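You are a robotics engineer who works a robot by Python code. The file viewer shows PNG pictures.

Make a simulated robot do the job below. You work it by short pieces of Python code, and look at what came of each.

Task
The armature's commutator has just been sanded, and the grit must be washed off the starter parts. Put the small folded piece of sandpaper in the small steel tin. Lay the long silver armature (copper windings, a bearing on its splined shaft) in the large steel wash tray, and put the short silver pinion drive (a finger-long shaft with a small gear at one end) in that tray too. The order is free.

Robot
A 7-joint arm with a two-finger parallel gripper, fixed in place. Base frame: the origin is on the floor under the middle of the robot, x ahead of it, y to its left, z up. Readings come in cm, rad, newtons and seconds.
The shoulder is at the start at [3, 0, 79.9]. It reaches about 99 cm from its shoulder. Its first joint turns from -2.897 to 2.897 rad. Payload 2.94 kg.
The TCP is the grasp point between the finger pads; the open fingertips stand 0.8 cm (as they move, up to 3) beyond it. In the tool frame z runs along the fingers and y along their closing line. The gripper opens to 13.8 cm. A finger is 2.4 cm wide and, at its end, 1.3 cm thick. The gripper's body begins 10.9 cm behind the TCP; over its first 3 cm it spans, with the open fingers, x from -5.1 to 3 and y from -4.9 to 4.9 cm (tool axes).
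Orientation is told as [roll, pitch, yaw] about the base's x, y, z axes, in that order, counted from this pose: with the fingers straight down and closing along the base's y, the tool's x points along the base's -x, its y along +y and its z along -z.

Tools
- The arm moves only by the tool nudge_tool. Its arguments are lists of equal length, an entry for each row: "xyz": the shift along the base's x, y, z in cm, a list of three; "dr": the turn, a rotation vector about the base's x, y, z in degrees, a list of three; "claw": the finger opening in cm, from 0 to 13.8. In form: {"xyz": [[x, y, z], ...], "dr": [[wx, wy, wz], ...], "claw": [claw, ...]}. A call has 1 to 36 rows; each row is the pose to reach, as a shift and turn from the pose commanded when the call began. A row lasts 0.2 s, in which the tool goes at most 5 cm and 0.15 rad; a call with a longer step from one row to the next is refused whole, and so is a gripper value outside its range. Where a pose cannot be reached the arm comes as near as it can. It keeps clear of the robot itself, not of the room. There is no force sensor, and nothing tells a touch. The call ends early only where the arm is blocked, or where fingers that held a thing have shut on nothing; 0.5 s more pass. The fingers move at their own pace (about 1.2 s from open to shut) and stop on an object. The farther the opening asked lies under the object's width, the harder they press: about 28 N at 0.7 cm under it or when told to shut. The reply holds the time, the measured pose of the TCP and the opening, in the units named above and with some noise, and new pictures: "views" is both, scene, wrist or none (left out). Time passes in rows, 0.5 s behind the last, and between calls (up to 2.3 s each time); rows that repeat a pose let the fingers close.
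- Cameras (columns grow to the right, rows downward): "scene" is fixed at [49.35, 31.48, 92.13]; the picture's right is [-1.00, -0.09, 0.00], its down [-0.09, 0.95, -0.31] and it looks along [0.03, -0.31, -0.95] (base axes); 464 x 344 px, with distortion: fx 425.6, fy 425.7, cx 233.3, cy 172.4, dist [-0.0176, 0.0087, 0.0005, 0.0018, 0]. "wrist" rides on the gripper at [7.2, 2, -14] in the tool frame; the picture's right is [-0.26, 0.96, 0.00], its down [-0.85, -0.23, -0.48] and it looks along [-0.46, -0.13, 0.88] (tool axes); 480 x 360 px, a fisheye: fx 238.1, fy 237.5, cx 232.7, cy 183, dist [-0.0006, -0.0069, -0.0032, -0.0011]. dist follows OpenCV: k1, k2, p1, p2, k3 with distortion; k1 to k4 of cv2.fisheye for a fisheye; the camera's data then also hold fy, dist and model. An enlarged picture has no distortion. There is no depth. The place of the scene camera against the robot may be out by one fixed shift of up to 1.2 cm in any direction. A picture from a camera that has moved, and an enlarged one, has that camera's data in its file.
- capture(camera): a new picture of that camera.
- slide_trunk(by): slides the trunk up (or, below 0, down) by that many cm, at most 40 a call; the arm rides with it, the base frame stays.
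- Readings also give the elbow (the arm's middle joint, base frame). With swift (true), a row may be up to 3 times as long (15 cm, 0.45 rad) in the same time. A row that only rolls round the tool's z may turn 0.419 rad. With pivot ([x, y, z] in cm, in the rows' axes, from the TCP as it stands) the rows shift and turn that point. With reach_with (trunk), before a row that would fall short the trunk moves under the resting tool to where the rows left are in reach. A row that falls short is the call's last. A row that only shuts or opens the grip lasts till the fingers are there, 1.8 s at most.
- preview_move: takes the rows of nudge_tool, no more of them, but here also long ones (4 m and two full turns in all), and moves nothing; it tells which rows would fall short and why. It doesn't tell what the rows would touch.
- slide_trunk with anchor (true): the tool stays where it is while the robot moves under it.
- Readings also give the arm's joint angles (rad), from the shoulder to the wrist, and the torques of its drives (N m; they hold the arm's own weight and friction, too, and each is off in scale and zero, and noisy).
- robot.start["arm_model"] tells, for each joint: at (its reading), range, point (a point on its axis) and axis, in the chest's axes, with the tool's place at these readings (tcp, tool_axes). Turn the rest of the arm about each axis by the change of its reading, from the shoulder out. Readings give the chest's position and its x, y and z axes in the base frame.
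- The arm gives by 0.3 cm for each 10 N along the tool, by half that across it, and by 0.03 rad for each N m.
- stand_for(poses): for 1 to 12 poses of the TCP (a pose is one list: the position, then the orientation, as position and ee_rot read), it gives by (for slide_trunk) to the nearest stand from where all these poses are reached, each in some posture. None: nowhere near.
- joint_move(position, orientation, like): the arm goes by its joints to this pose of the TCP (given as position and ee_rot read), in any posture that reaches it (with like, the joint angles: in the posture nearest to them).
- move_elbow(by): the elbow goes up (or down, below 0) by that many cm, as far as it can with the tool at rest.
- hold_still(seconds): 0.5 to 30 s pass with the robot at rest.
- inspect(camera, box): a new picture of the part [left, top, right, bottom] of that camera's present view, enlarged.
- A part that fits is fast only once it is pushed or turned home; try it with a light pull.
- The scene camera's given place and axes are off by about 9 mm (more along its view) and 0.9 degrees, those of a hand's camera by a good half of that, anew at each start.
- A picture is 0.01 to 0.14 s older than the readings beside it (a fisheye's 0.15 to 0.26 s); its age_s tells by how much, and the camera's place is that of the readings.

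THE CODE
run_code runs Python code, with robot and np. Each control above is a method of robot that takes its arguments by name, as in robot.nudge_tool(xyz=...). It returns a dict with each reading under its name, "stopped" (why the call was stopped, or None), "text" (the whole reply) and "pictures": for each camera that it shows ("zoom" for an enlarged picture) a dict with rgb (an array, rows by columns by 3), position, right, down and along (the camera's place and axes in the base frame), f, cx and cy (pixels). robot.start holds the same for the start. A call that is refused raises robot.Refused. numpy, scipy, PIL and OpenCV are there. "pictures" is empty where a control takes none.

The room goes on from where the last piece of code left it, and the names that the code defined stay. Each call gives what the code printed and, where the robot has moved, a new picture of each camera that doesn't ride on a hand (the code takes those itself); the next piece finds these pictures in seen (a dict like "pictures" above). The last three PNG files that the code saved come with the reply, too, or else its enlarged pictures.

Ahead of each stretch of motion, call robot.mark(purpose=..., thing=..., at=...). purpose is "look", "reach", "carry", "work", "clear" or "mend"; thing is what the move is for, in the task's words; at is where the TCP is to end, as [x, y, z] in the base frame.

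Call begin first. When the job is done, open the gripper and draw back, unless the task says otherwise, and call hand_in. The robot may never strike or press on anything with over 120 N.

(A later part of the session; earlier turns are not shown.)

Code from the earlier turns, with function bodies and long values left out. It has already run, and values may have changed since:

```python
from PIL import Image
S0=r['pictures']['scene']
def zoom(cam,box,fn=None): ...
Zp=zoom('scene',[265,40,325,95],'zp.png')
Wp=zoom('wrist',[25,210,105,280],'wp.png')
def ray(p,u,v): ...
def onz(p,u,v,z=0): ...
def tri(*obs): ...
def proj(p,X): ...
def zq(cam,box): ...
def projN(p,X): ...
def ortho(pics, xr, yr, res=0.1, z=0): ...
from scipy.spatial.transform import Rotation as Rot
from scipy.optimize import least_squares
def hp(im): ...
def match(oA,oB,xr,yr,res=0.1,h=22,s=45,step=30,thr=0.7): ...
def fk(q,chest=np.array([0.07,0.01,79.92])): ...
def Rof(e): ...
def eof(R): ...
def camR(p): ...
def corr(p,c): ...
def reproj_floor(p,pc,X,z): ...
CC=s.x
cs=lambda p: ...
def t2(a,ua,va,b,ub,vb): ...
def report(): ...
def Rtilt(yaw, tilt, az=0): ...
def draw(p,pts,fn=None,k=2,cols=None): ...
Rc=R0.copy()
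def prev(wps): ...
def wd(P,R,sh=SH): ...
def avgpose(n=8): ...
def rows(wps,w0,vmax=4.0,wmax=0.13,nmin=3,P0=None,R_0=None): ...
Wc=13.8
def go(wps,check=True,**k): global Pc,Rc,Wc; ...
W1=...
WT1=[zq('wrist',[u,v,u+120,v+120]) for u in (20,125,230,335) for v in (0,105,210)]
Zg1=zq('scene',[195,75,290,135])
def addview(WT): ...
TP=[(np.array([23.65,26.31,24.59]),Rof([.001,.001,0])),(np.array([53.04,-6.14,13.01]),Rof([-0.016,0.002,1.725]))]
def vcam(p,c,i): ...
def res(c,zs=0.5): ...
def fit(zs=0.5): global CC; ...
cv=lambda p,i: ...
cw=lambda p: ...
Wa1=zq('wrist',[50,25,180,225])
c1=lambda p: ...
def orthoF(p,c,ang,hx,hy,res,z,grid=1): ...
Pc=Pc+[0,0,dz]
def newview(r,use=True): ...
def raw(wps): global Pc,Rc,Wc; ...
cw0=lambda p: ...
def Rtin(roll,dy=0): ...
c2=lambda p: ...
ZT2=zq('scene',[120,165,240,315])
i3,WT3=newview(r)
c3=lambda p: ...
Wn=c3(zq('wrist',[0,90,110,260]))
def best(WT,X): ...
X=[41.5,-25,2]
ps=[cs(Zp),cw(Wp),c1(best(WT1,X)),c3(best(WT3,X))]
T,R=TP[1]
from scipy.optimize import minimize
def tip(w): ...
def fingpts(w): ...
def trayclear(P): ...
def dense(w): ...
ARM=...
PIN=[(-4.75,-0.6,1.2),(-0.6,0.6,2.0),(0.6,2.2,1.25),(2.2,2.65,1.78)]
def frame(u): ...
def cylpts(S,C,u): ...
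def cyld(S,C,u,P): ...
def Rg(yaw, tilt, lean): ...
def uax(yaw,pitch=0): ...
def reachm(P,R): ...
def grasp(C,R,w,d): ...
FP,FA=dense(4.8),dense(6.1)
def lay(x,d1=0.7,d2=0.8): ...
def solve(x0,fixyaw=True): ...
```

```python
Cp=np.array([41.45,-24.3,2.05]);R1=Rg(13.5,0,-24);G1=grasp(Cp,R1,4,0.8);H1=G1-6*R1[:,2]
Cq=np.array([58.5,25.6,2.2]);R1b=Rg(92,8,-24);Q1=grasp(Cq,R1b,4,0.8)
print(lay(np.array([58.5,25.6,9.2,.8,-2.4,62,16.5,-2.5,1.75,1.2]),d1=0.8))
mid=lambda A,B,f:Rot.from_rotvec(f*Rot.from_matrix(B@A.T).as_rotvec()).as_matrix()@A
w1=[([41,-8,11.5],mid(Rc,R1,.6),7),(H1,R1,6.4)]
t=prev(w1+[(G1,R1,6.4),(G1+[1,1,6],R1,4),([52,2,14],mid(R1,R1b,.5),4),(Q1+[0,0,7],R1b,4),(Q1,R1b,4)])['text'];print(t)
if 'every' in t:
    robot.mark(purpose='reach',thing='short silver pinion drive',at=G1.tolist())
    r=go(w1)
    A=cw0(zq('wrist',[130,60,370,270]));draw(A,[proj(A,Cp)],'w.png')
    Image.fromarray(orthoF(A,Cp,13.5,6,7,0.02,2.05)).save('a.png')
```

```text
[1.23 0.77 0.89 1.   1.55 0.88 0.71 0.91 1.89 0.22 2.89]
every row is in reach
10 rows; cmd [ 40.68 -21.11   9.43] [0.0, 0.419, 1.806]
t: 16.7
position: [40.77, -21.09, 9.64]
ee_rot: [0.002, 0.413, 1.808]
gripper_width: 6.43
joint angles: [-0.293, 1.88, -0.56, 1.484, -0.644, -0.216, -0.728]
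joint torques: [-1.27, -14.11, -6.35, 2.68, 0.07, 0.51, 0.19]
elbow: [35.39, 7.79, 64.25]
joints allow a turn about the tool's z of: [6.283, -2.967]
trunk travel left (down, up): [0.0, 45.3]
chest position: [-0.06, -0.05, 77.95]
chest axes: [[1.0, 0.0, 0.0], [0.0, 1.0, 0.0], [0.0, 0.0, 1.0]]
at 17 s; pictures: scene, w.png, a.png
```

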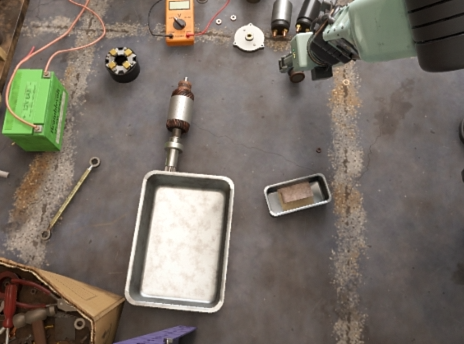

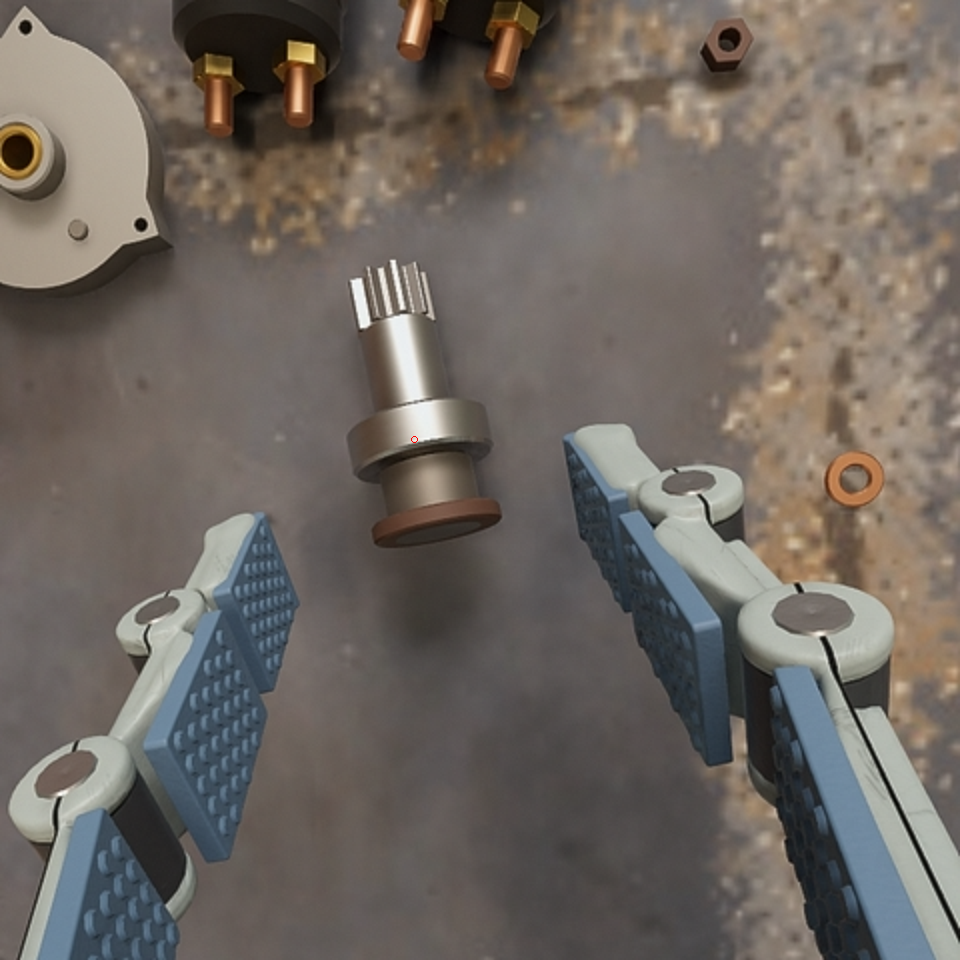

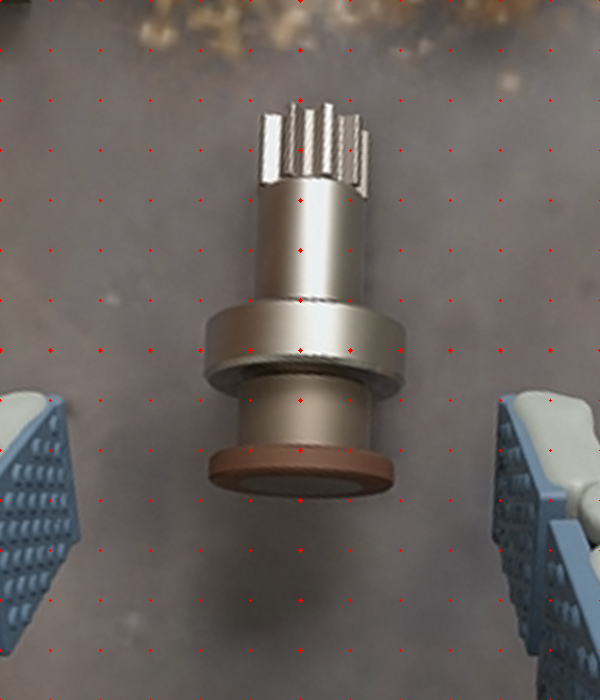

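```python
Cp=np.array([41.35,-24.27,2.05]);R1=Rg(12.5,0,-24);G1=grasp(Cp,R1,4,0.9)-[0,0,0.15]
robot.mark(purpose='reach',thing='short silver pinion drive',at=G1.tolist())
P0=Pc.copy()
r=raw([(P0+(G1-P0)*f,mid(Rc,R1,f),w) for f,w in ((.15,6.3),(.48,6.1),(.78,5.9),(.95,5.7),(1,5.6))]+[(G1,R1,3.0)])
A=cw0(zq('wrist',[170,90,330,250]));draw(A,[],'w.png')
draw(zq('scene',[262,35,335,95]),[],'g.png')
```

```text
cmd [ 41.18 -23.48   3.71] [-0.0, 0.419, 1.789]
t: 18.7
position: [41.32, -23.64, 3.84]
ee_rot: [0.002, 0.42, 1.789]
gripper_width: 3.88
joint angles: [-0.141, 2.014, -0.527, 1.206, -0.691, -0.087, -0.731]
joint torques: [-1.41, -13.83, -5.44, 1.75, 0.01, 0.51, 0.12]
elbow: [33.95, 2.87, 60.01]
joints allow a turn about the tool's z of: [6.283, -2.793]
trunk travel left (down, up): [0.0, 45.3]
chest position: [-0.06, -0.05, 77.95]
chest axes: [[1.0, 0.0, 0.0], [0.0, 1.0, 0.0], [0.0, 0.0, 1.0]]
at 19 s; pictures: scene, w.png, g.png
```

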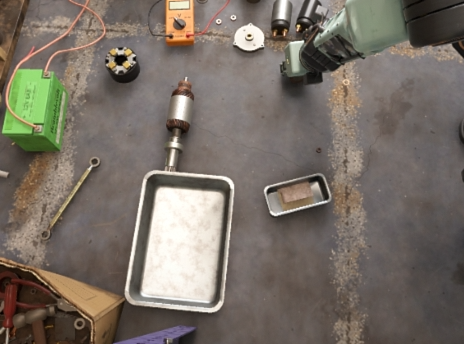

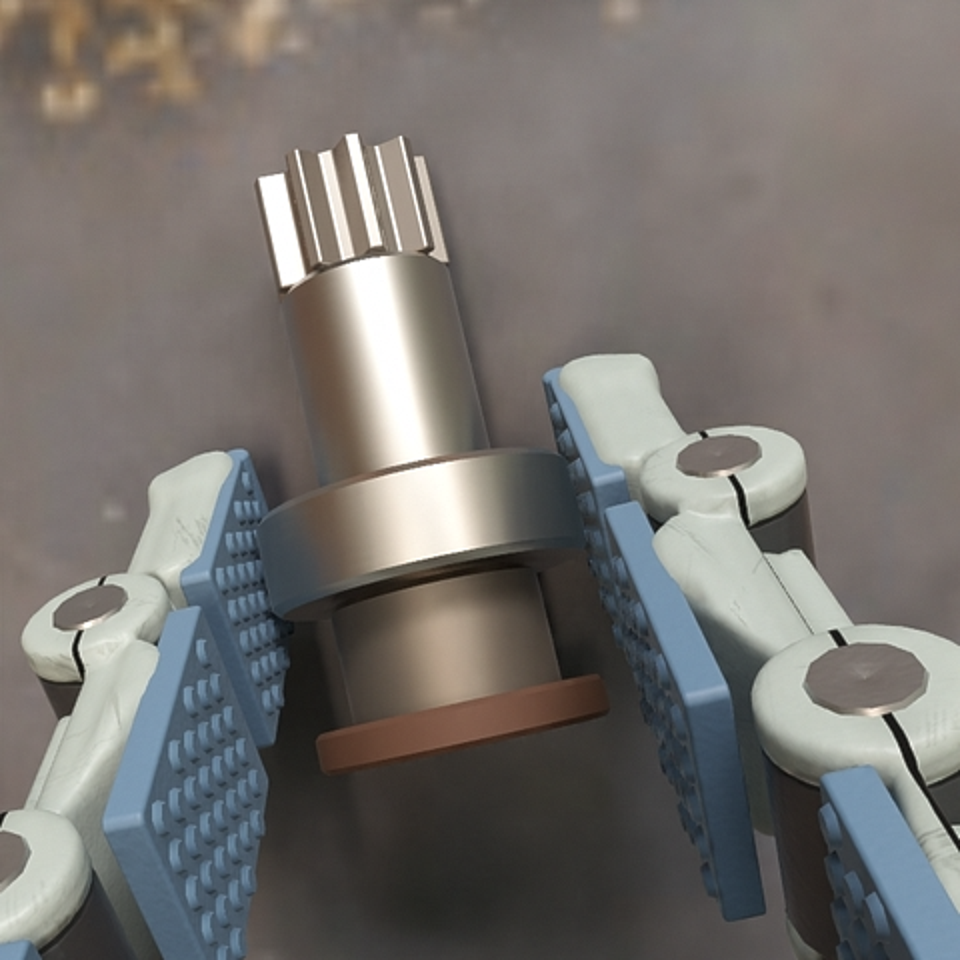

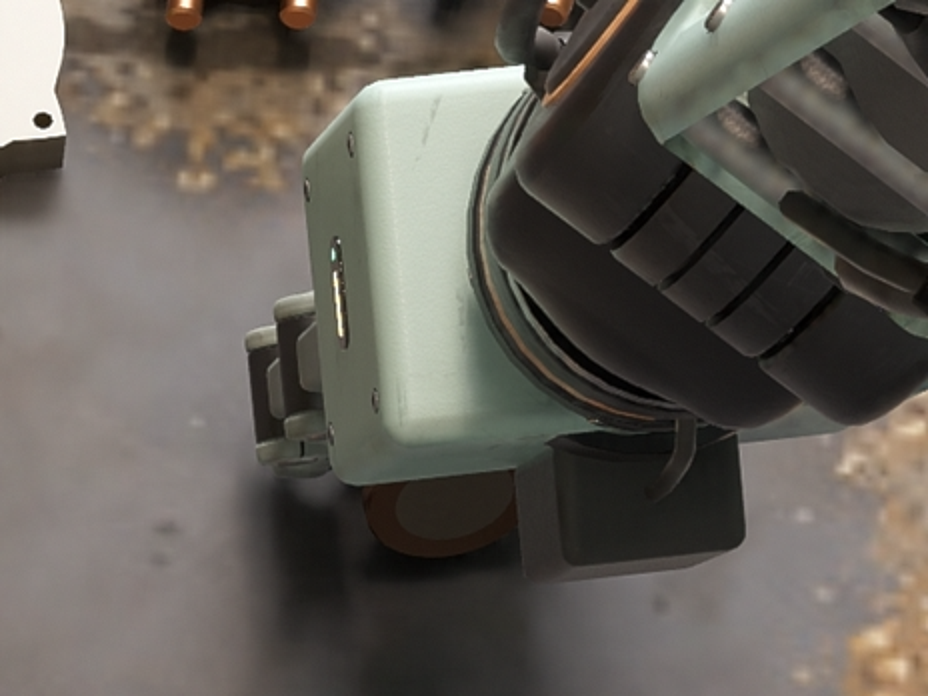

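```python
for x in ([58.4,25.8,9.2,.8,-2.4,62.3,16.3,-2.7,1.75,1.3],[58.6,25.5,10.2,.5,-2.4,62.3,16.3,-2.7,1.75,1.3],[58.6,25.3,10.8,.3,-2.4,62.3,16.3,-2.7,1.75,1.3]):
    print(lay(np.array(x),d1=0.9))
Cq=np.array([58.6,25.5,2.2]);R1b=Rg(102,5,-24);Q1=grasp(Cq,R1b,4,0.9)
robot.mark(purpose='carry',thing='short silver pinion drive',at=Q1.tolist())
r=go([(G1+[0.3,1.2,4.5],mid(R1,R1b,.02),Wc),([48.5,-4,12.5],mid(R1,R1b,.42),Wc),([55.5,18,12.5],mid(R1,R1b,.9),Wc),(Q1+[0,0,6.3],R1b,Wc)])
if r:
    A=cw0(zq('wrist',[100,50,400,300]));draw(A,[],'w.png')
    draw(zq('scene',[120,200,270,330]),[],'g.png')
    Image.fromarray(orthoF(A,(60,25),0,10,10,0.03,5.5)).save('a.png')
```

```text
[1.   0.59 0.7  0.9  1.74 0.85 0.59 0.84 1.72 0.75 3.04]
[1.08 0.96 0.61 1.07 1.74 0.85 0.59 0.84 1.72 0.91 2.7 ]
[0.69 1.21 0.66 1.03 1.74 0.85 0.59 0.84 1.72 1.1  2.39]
17 rows; cmd [57.85 25.18 10.3 ] [-0.095, 0.417, -2.971]
t: 22.6
position: [57.75, 25.06, 10.44]
ee_rot: [-0.096, 0.417, -2.972]
gripper_width: 3.88
joint angles: [-0.845, 1.915, -0.66, 1.037, -0.956, -0.387, -1.155]
joint torques: [-1.37, -19.34, -5.97, -0.97, 0.33, 0.14, 0.09]
elbow: [26.51, 23.4, 63.34]
joints allow a turn about the tool's z of: [6.283, -2.094]
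trunk travel left (down, up): [0.0, 45.3]
chest position: [-0.05, -0.05, 77.97]
chest axes: [[1.0, 0.0, -0.0002], [0.0, 1.0, -0.0001], [0.0002, 0.0001, 1.0]]
at 23 s; pictures: scene, w.png, g.png, a.png
```

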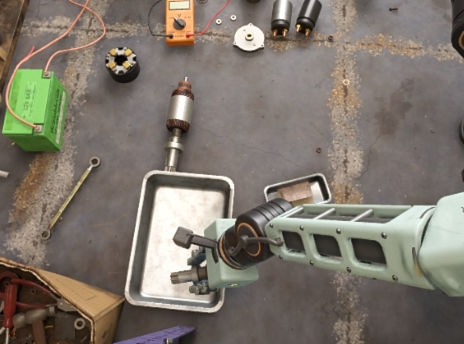

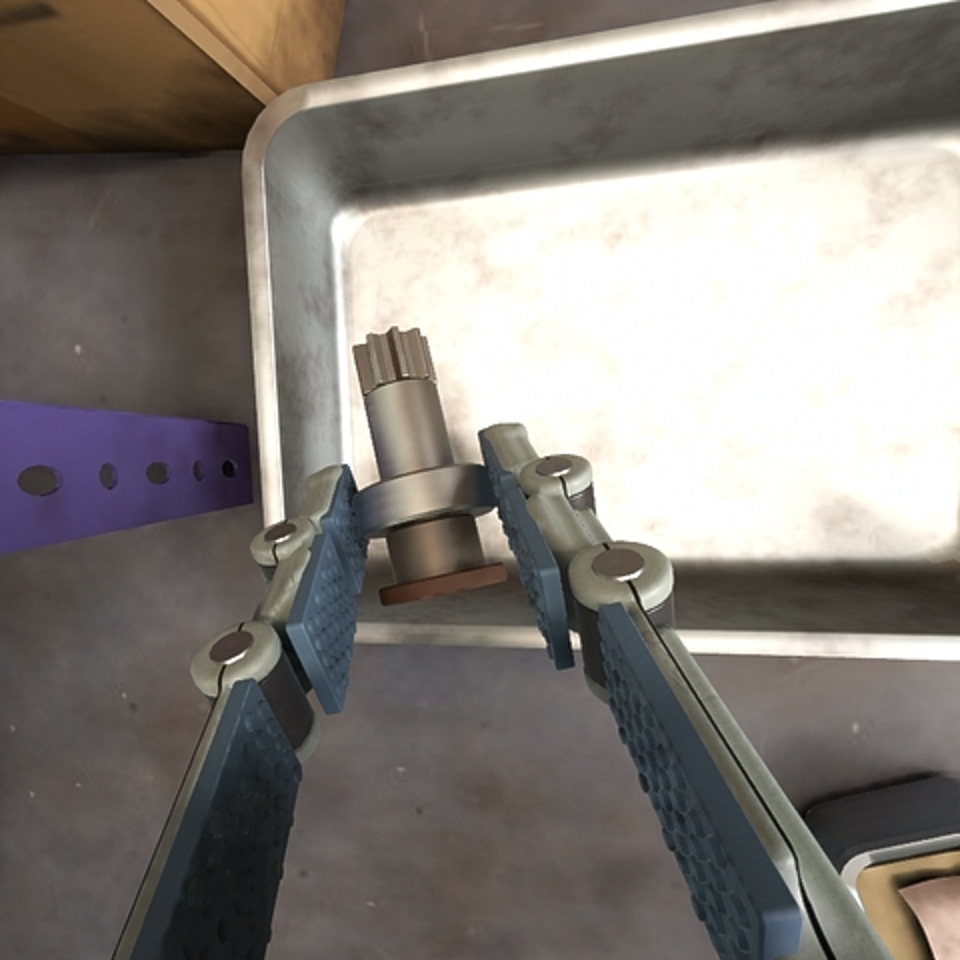

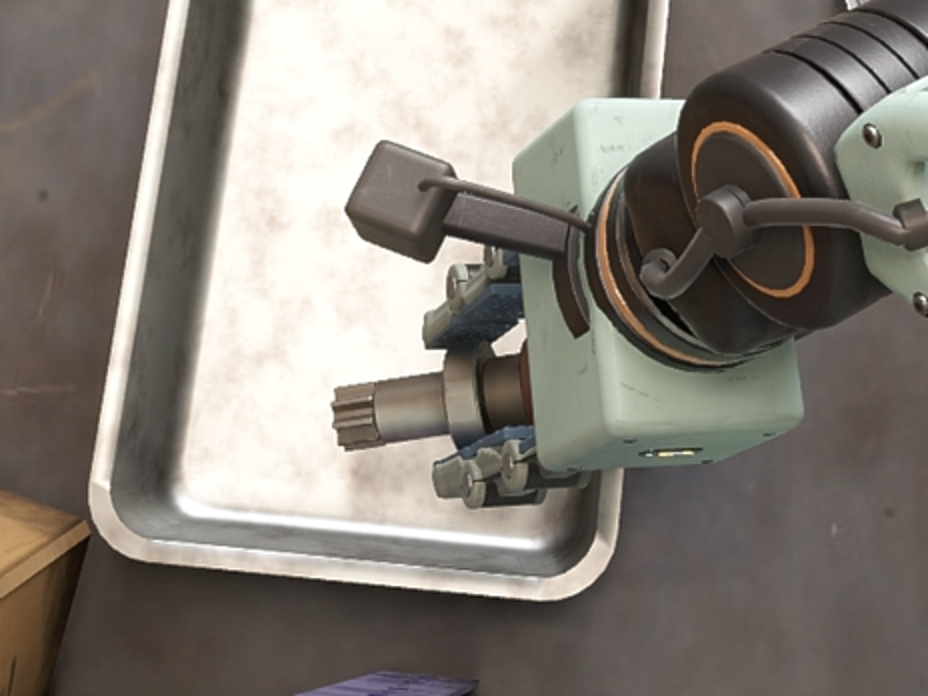

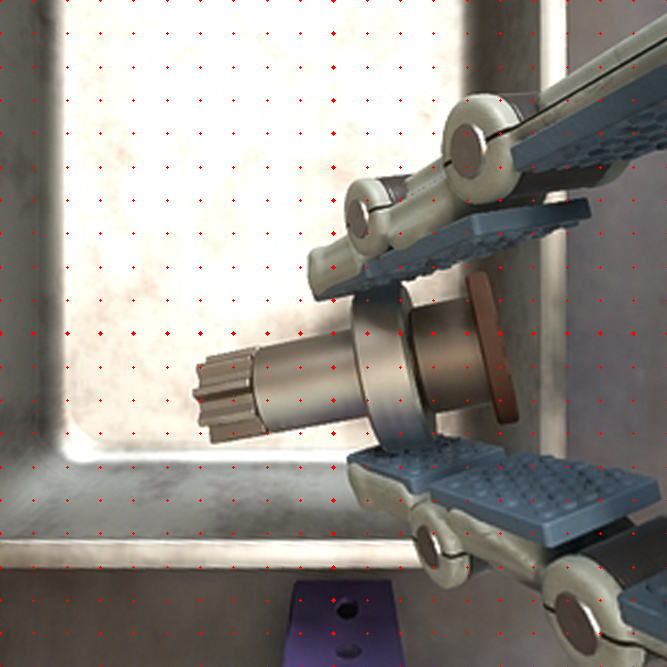

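```python
B=cs(zq('scene',[120,200,270,330]))
X,e=tri((A,198,163.5),(B,165.5,202));print(X,e,'to lower',X[2]-2.25-0.12)
dzp=float(np.clip(X[2]-2.25-0.12,6.3,6.6))
Q=Pc-[-0.05,0,dzp]
robot.mark(purpose='carry',thing='short silver pinion drive',at=Q.tolist())
r=go([(Q,R1b,Wc)],vmax=2)
if r:
    A=cw0(zq('wrist',[170,90,330,250]));draw(A,[],'w.png')
    B=cs(zq('scene',[150,240,240,320]));draw(B,[],'g.png')
```

```text
[63.43 26.09  8.61] [0.05, 0.05] to lower 6.236029931941906
6 rows; cmd [57.9  25.18  4.  ] [-0.095, 0.417, -2.971]
t: 24.3
position: [57.88, 25.14, 4.13]
ee_rot: [-0.094, 0.418, -2.972]
gripper_width: 3.88
joint angles: [-0.597, 2.063, -0.368, 0.649, -1.576, -0.145, -0.885]
joint torques: [-1.65, -18.85, -2.8, -4.22, 0.11, 0.4, 0.06]
elbow: [28.73, 16.06, 58.55]
joints allow a turn about the tool's z of: [4.014, -2.967]
trunk travel left (down, up): [0.0, 45.3]
chest position: [-0.04, 0.01, 78.06]
chest axes: [[1.0, 0.0, -0.0001], [0.0, 1.0, -0.0001], [0.0001, 0.0001, 1.0]]
at 24 s; pictures: scene, w.png, g.png
```

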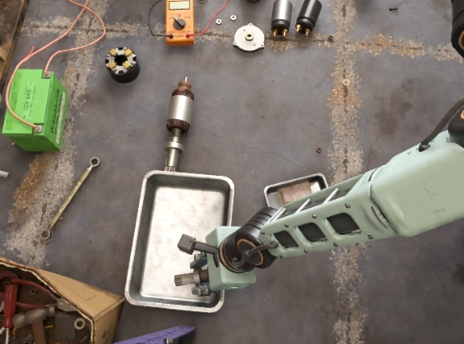

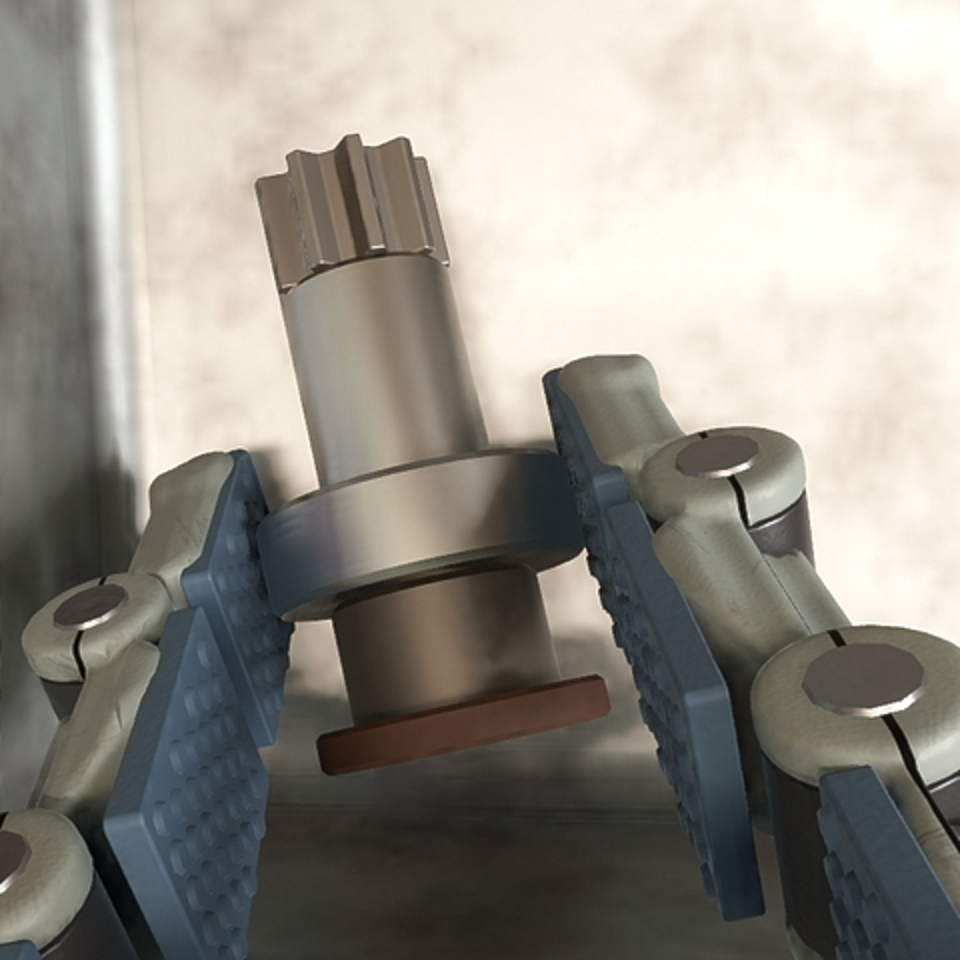

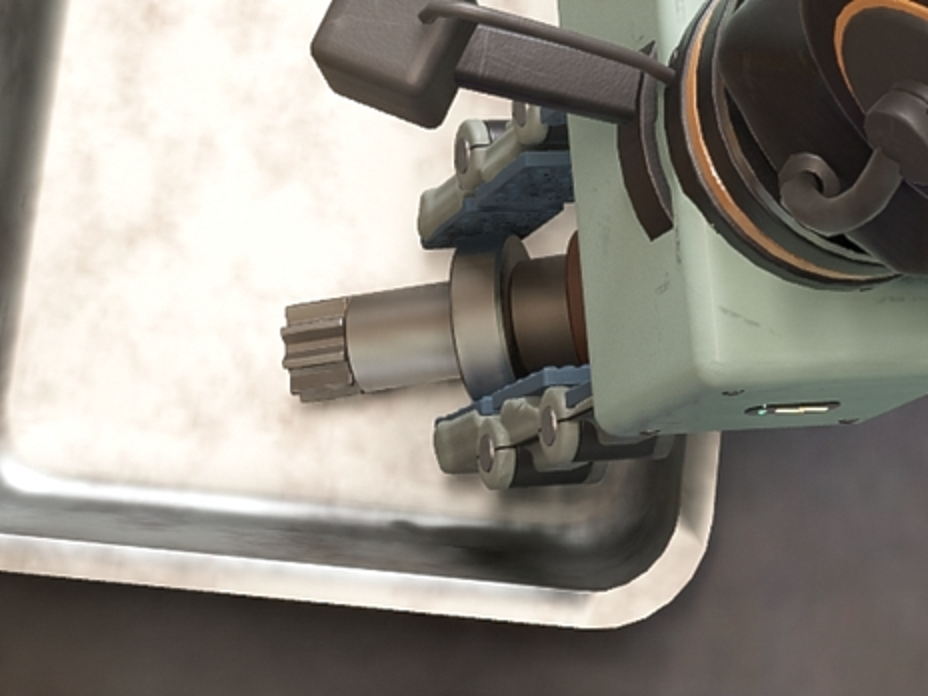

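```python
up=np.array([-0.12,-0.1,1.0])
robot.mark(purpose='clear',thing='short silver pinion drive',at=(Pc+up*7).tolist())
r=raw([(Pc,Rc,5.0)]+[(Pc+up*h,Rc,5.0) for h in (0.8,2.8,5.4,7)])
B=cs(zq('scene',[120,200,270,330]));draw(B,[],'g.png')
A=cw0(zq('wrist',[100,50,400,300]));draw(A,[],'w.png')
Ca=np.array([67.05,-8.7,2.65])
for lean in (-3,-5):
  for tilt in (29,31,32.5,34):
    R2=Rg(-1.5,tilt,lean);out=None
    for d in np.arange(0.8,-1.1,-0.1):
        G=grasp(Ca,R2,5.3,d)
        t=prev([([58,8,13],mid(Rc,R2,.55),6),(G-6*R2[:,2],R2,7),(G,R2,7)])['text']
        if 'every' in t: out=d;break
        last=t
    print(lean,tilt,out,round(reachm(G,R2),2),last[:140])
```

```text
cmd [57.06 24.48 11.  ] [-0.095, 0.417, -2.971]
t: 26.1
position: [56.96, 24.49, 11.19]
ee_rot: [-0.096, 0.418, -2.972]
gripper_width: 5.02
joint angles: [-0.735, 1.81, -0.445, 1.115, -0.841, -0.298, -1.538]
joint torques: [-0.7, -18.12, -3.97, -2.23, 0.09, -0.15, 0.15]
elbow: [29.43, 21.86, 66.28]
joints allow a turn about the tool's z of: [6.283, -2.094]
trunk travel left (down, up): [0.0, 45.3]
chest position: [0.05, 0.01, 77.96]
chest axes: [[1.0, 0.0, 0.0], [0.0, 1.0, 0.0], [0.0, 0.0, 1.0]]
-3 29 0.1000000000000002 -0.26 would fall short: row 3 (row 3: joint 2 at its end (1 is at the shoulder); short by 0.3 cm and 0.0 rad; no clear posture reaches the last po
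-3 31 0.20000000000000018 -0.3 would fall short: row 3 (row 3: joint 2 at its end (1 is at the shoulder); short by 0.4 cm and 0.0 rad; no clear posture reaches the last po
-3 32.5 0.20000000000000018 -0.3 would fall short: row 3 (row 3: joint 2 at its end (1 is at the shoulder); short by 0.4 cm and 0.0 rad; no clear posture reaches the last po
-3 34 0.1000000000000002 -0.24 would fall short: row 3 (row 3: joint 2 at its end (1 is at the shoulder); short by 0.4 cm and 0.0 rad; no clear posture reaches the last po
-5 29 0.1000000000000002 -0.27 would fall short: row 3 (row 3: joint 2 at its end (1 is at the shoulder); short by 0.4 cm and 0.0 rad; no clear posture reaches the last po
-5 31 0.1000000000000002 -0.22 would fall short: row 3 (row 3: joint 2 at its end (1 is at the shoulder); short by 0.4 cm and 0.0 rad; no clear posture reaches the last po
-5 32.5 0.1000000000000002 -0.22 would fall short: row 3 (row 3: joint 2 at its end (1 is at the shoulder); short by 0.4 cm and 0.0 rad; no clear posture reaches the last po
-5 34 0.1000000000000002 -0.26 would fall short: row 3 (row 3: joint 2 at its end (1 is at the shoulder); short by 0.5 cm and 0.0 rad; no clear posture reaches the last po
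at 26 s; pictures: scene, g.png, w.png
```

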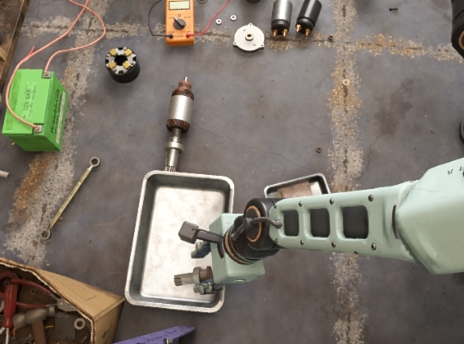

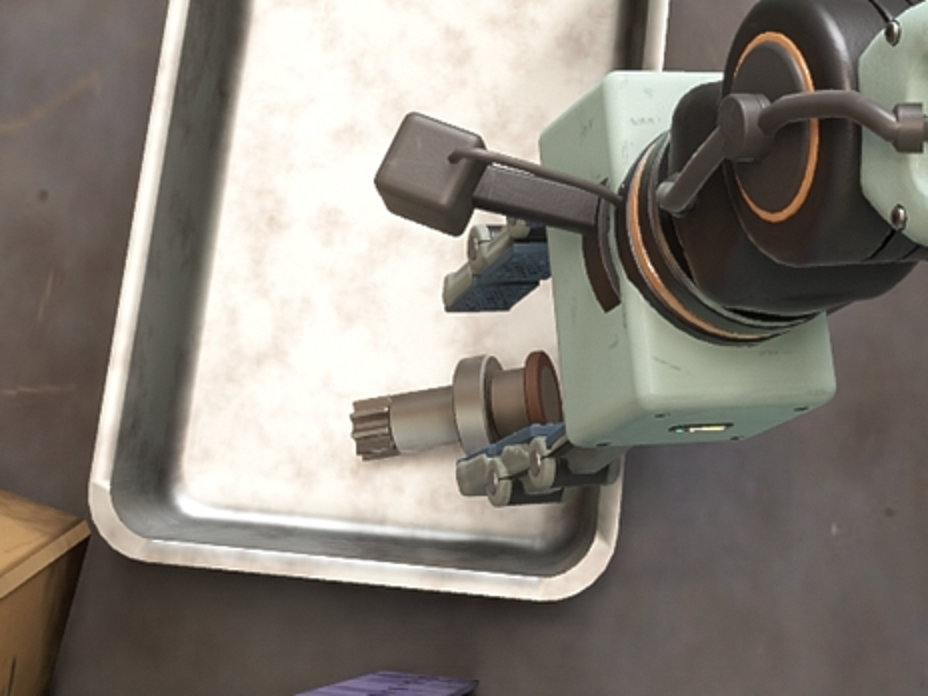

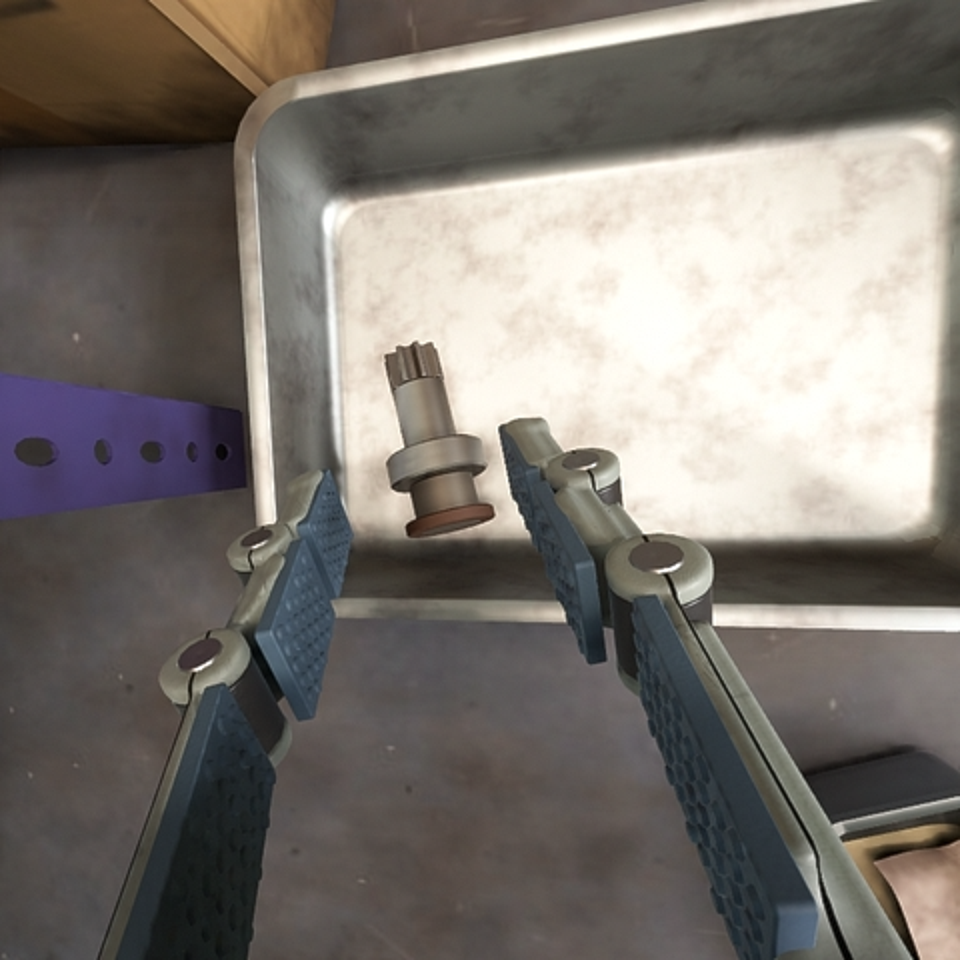

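```python
R2=Rg(-1.5,30.5,-3.5);G2=grasp(Ca,R2,5.3,0.1);H2=G2-4.0*R2[:,2]
robot.mark(purpose='reach',thing='long silver armature',at=G2.tolist())
r=go([([59.5,5,13.0],mid(Rc,R2,.65),6.2),(H2,R2,6.6)])
if r:
    A=cw0(zq('wrist',[100,20,400,300]));draw(A,[],'w.png')
    B=cs(zq('scene',[135,65,245,165]));draw(B,[],'g.png')
```

```text
17 rows; cmd [63.68 -8.2   8.38] [-0.533, 0.053, 1.514]
t: 29.9
position: [63.81, -8.32, 8.44]
ee_rot: [-0.531, 0.05, 1.517]
gripper_width: 6.43
joint angles: [-0.019, 1.888, -0.244, 0.956, -0.344, -0.244, -1.012]
joint torques: [-0.72, -18.26, -1.94, -3.38, -0.08, -0.74, 0.09]
elbow: [36.38, -0.21, 63.58]
joints allow a turn about the tool's z of: [6.283, -2.967]
trunk travel left (down, up): [0.0, 45.3]
chest position: [0.05, 0.01, 77.96]
chest axes: [[1.0, 0.0, 0.0], [0.0, 1.0, 0.0], [0.0, 0.0, 1.0]]
at 30 s; pictures: scene, w.png, g.png
```

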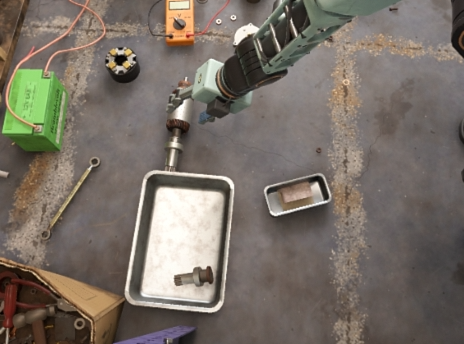

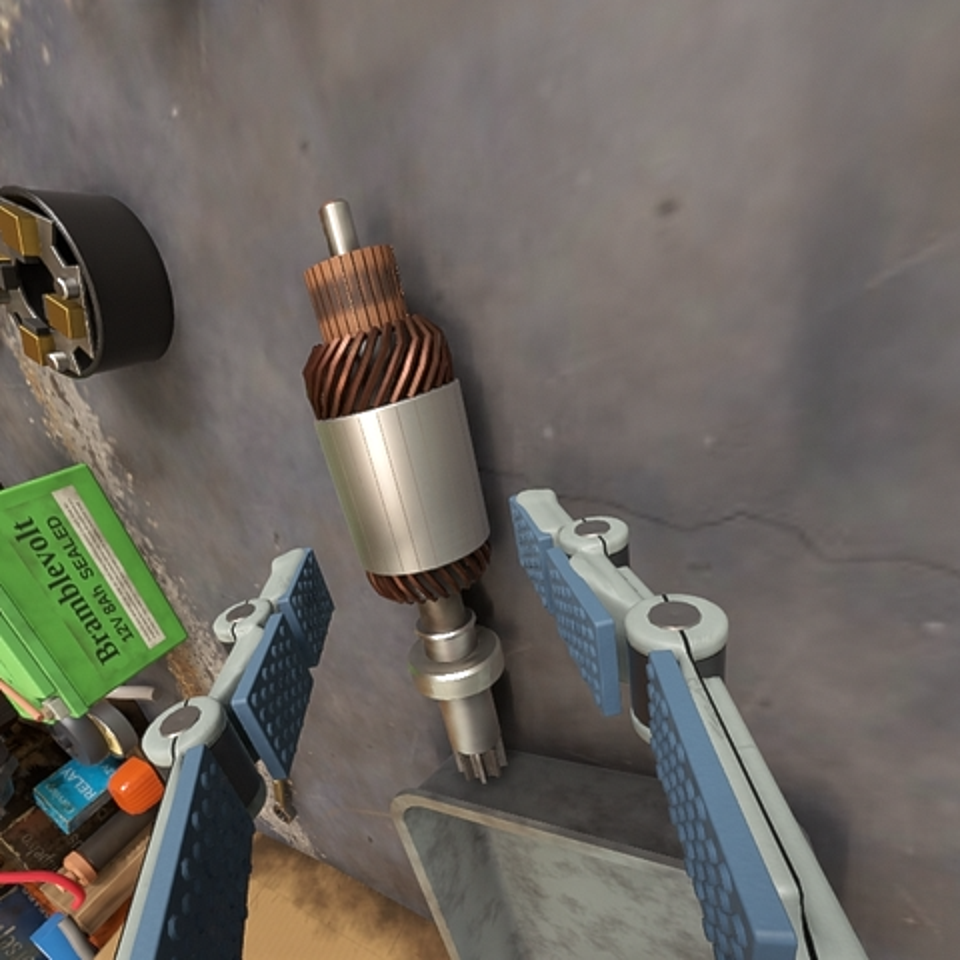

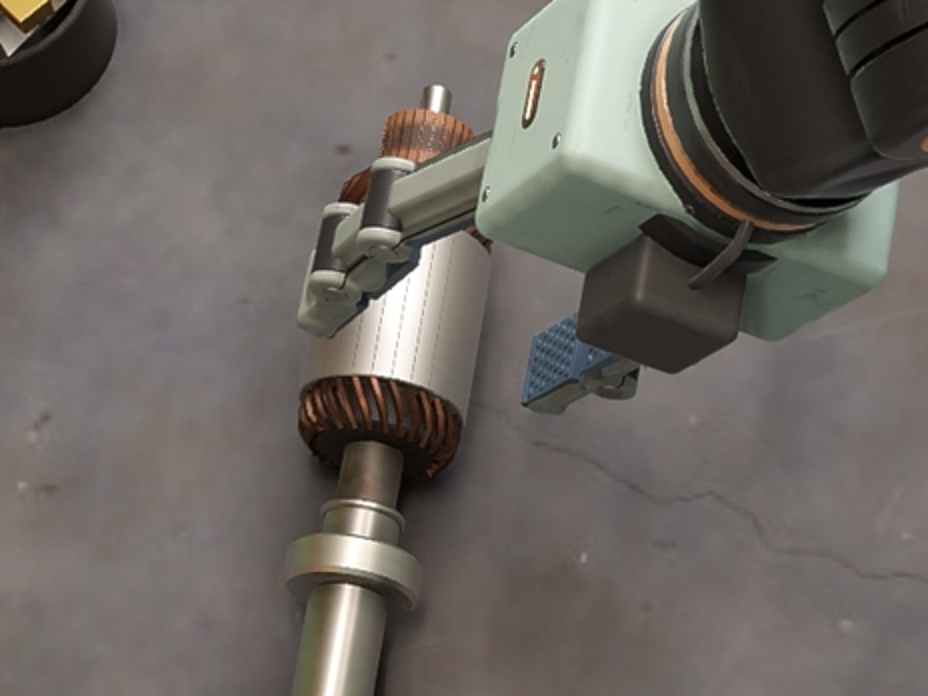

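```python
i4,WT4=newview(r)
c4=lambda p:cv(p,4)
A=c4(zq('wrist',[100,20,400,300]));B=cs(zq('scene',[135,65,245,165]))
sil=[(B,245,126),(B,233.5,209),(B,151,189),(A,157.5,211),(A,182.5,282),(A,229.5,190),(A,245,267),(c1(Wa1),220,239),(c1(Wa1),261,339),(c1(Wa1),324,228),(c1(Wa1),351.5,322)]
def f(x):
    a=np.array([x[0],-8.7,x[2]]);u=np.array([x[1],1,0]);u/=np.linalg.norm(u);E=[]
    for p,uu,vv in sil:
        o,d=ray(p,uu,vv);n=np.cross(u,d);E.append(abs((o-a)@n)/np.linalg.norm(n)-x[3])
    return E
s=least_squares(f,[67,0,2.6,2.6]);print(s.x.tolist(),s.fun)
n=CC[17+24:];T=TP[4][0]+n[:3];R=Rot.from_rotvec(n[3:]).as_matrix()@TP[4][1]
print('core in tool',R.T@(np.array([s.x[0],-8.7,s.x[2]])-T))
for a,b in (((511,498),(534,338)),((334,605),(337,333))):
    X,e=tri((A,a[0]/2,a[1]/2),(B,b[0]/2,b[1]/2));print('tip',R.T@(X-T),e)
```

```text
matches 284 87 [0.65 1.42]
cost 293.4570000952287 scene [-1.81  0.25  1.94] [-0.12  0.14 -0.03] wrist [-0.62 -0.5   1.19] [ 0.02 -0.17 -0.01] floor 0.10220742260542774 0.08035144063819141 fing [ 0.05  0.07 -0.19 -0.15]
[[ 0.03  0.    0.1  -0.05 -0.01  0.02]
 [ 0.02  0.03 -0.02  0.04  0.02  0.02]
 [-0.01 -0.02  0.28  0.11  0.09 -0.  ]
 [-0.07 -0.03 -0.23 -0.13 -0.1  -0.05]
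 [ 0.02  0.01 -0.12  0.   -0.02  0.  ]]
[67.02278487062887, 0.021766039217008766, 2.6624093897304344, 2.680392003088318] [-0.05  0.07  0.01  0.03 -0.08  0.02 -0.04 -0.03  0.08  0.03 -0.03]
core in tool [-0.06  0.1   6.51]
tip [1.15 3.3  2.48] [0.02, 0.02]
tip [-0.98 -3.21  2.29] [0.01, 0.01]
at 30 s; pictures: 375_zoom.png, 376_zoom.png, 377_zoom.png
```

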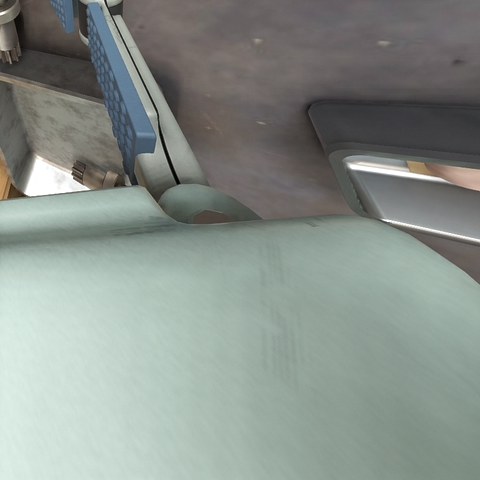

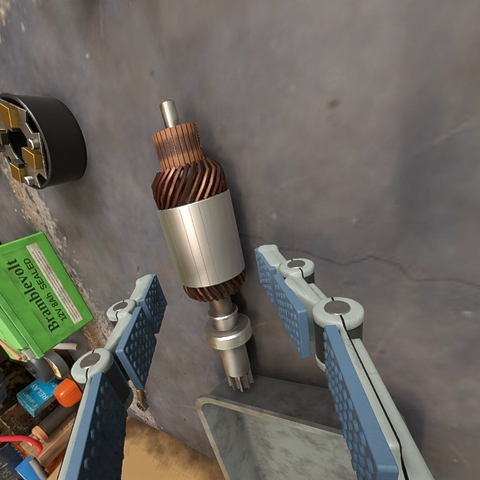

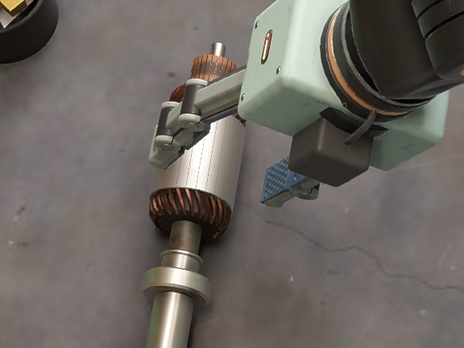

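```python
robot.mark(purpose='reach',thing='long silver armature',at=G2.tolist())
r=go([(G2,R2,6.6)],vmax=1.6)
if r:
    A=cw0(zq('wrist',[150,60,350,250]));draw(A,[],'w.png')
    B=cs(zq('scene',[150,85,215,145]));draw(B,[],'g.png')
    T,R=np.array(r['position']),Rof(r['ee_rot']);print(R.T@(np.array([67.02,-8.7,2.66])-T))
```

```text
5 rows; cmd [65.7  -8.5   4.94] [-0.533, 0.053, 1.514]
t: 31.9
position: [65.45, -8.6, 5.22]
ee_rot: [-0.531, 0.05, 1.517]
gripper_width: 6.43
joint angles: [0.124, 2.065, -0.026, 0.593, -0.113, -0.051, -1.518]
joint torques: [-0.87, -18.76, -0.41, -4.85, -0.15, -0.88, 0.13]
elbow: [32.73, -3.78, 58.17]
joints allow a turn about the tool's z of: [0.0, 0.0]
trunk travel left (down, up): [0.0, 45.3]
chest position: [0.05, 0.01, 77.99]
chest axes: [[1.0, 0.0, 0.0], [0.0, 1.0, 0.0], [0.0, 0.0, 1.0]]
[-0.11 -0.06  3.  ]
at 32 s; pictures: scene, w.png, g.png
```

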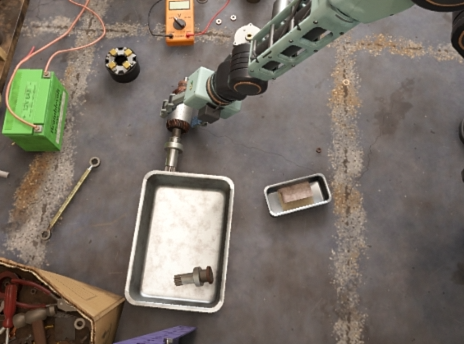

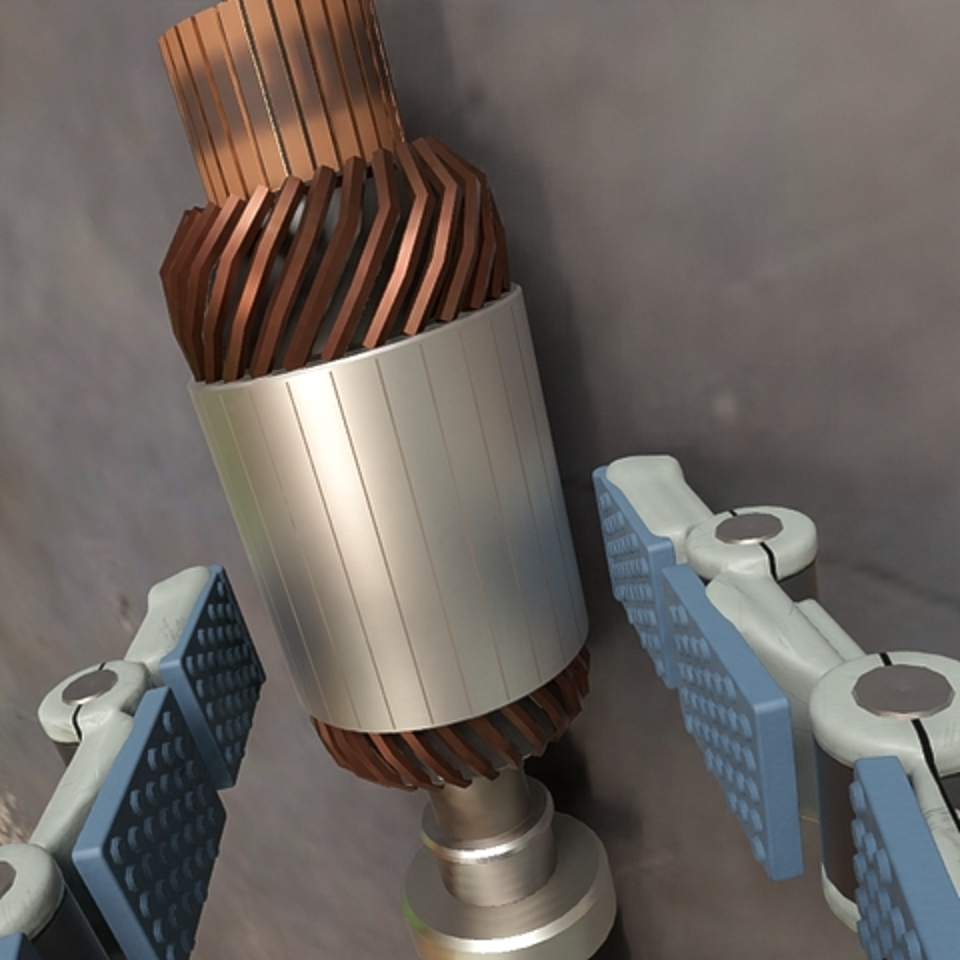

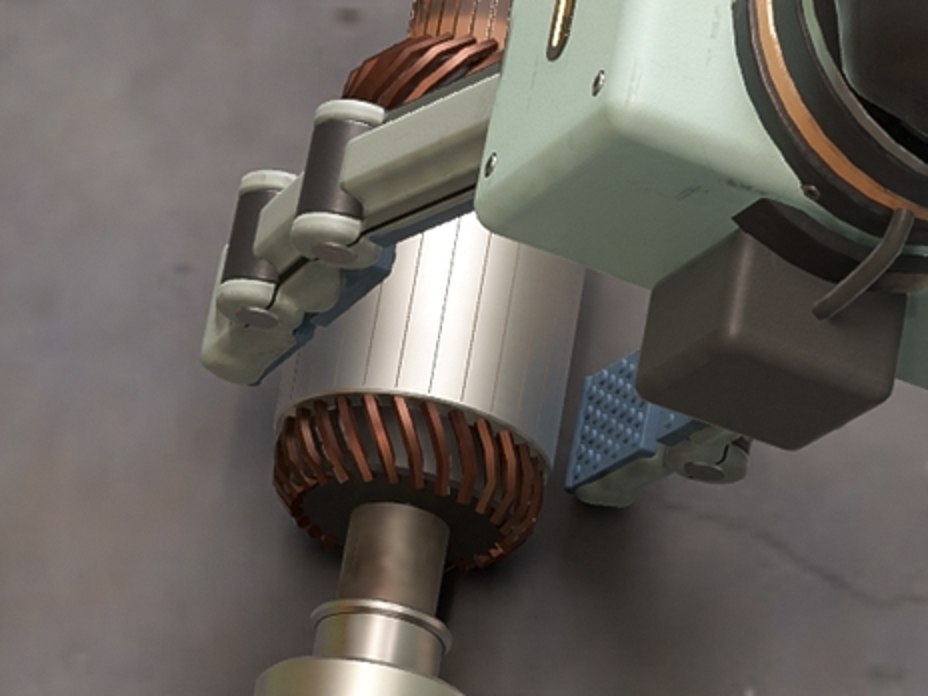

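```python
Bp=cs(zq('scene',[160,250,230,305]));Image.fromarray(orthoF(Bp,(59,25),0,6,4,0.02,2.0)).save('a.png')
for x in ([62.3,16.3,-2.7,1.85,1.3],[61.8,16.2,-2.9,1.65,1.2],[61.8,16.2,-3.0,1.75,1.1],[61.6,16.1,-3.1,1.6,1.2]):
    print(x,lay(np.array([58.6,25.4,10,.5,-2.4]+x),d2=1.0)[4:])
for cx,yw in ((61,-12),(60,-12),(60.5,-18)):
    print(cx,yw,[(t,round(reachm(grasp([cx,-9.6,2.65],Rg(yw,t,12),5.3,1.0),Rg(yw,t,12)),2)) for t in (14,17,20)])
```

```text
[62.3, 16.3, -2.7, 1.85, 1.3] [1.54 0.35 0.35 0.84 1.72 0.75 2.64]
[61.8, 16.2, -2.9, 1.65, 1.2] [1.49 0.64 0.36 0.92 1.86 0.79 2.56]
[61.8, 16.2, -3.0, 1.75, 1.1] [1.45 0.54 0.22 1.02 1.6  0.84 2.46]
[61.6, 16.1, -3.1, 1.6, 1.2] [1.38 0.71 0.48 1.01 1.61 0.91 2.52]
61 -12 [(14, np.float64(-0.23)), (17, np.float64(0.31)), (20, np.float64(0.72))]
60 -12 [(14, np.float64(0.35)), (17, np.float64(0.86)), (20, np.float64(1.24))]
60.5 -18 [(14, np.float64(0.45)), (17, np.float64(0.95)), (20, np.float64(1.32))]
at 32 s; pictures: a.png
```

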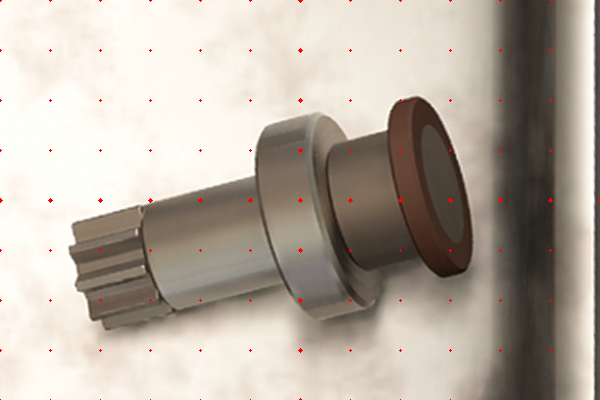

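```python
robot.mark(purpose='reach',thing='long silver armature',at=G2.tolist())
r=raw([(Pc,Rc,4.4)])
A=cw0(zq('wrist',[150,60,350,250]));draw(A,[],'w.png');Agr=A
B=cs(zq('scene',[150,85,215,145]));draw(B,[],'g.png')
```

```text
cmd [65.7  -8.5   4.94] [-0.533, 0.053, 1.514]
t: 32.7
position: [65.56, -8.56, 5.18]
ee_rot: [-0.527, 0.047, 1.515]
gripper_width: 5.37
joint angles: [0.124, 2.061, -0.026, 0.599, -0.115, -0.049, -1.517]
joint torques: [-1.36, -20.62, -0.53, -6.61, -0.12, -1.71, 0.12]
elbow: [32.85, -3.88, 57.97]
joints allow a turn about the tool's z of: [0.0, 0.0]
trunk travel left (down, up): [-0.1, 45.3]
chest position: [0.06, 0.01, 77.99]
chest axes: [[1.0, 0.0, -0.0003], [0.0, 1.0, 0.0], [0.0003, 0.0, 1.0]]
at 33 s; pictures: scene, w.png, g.png
```

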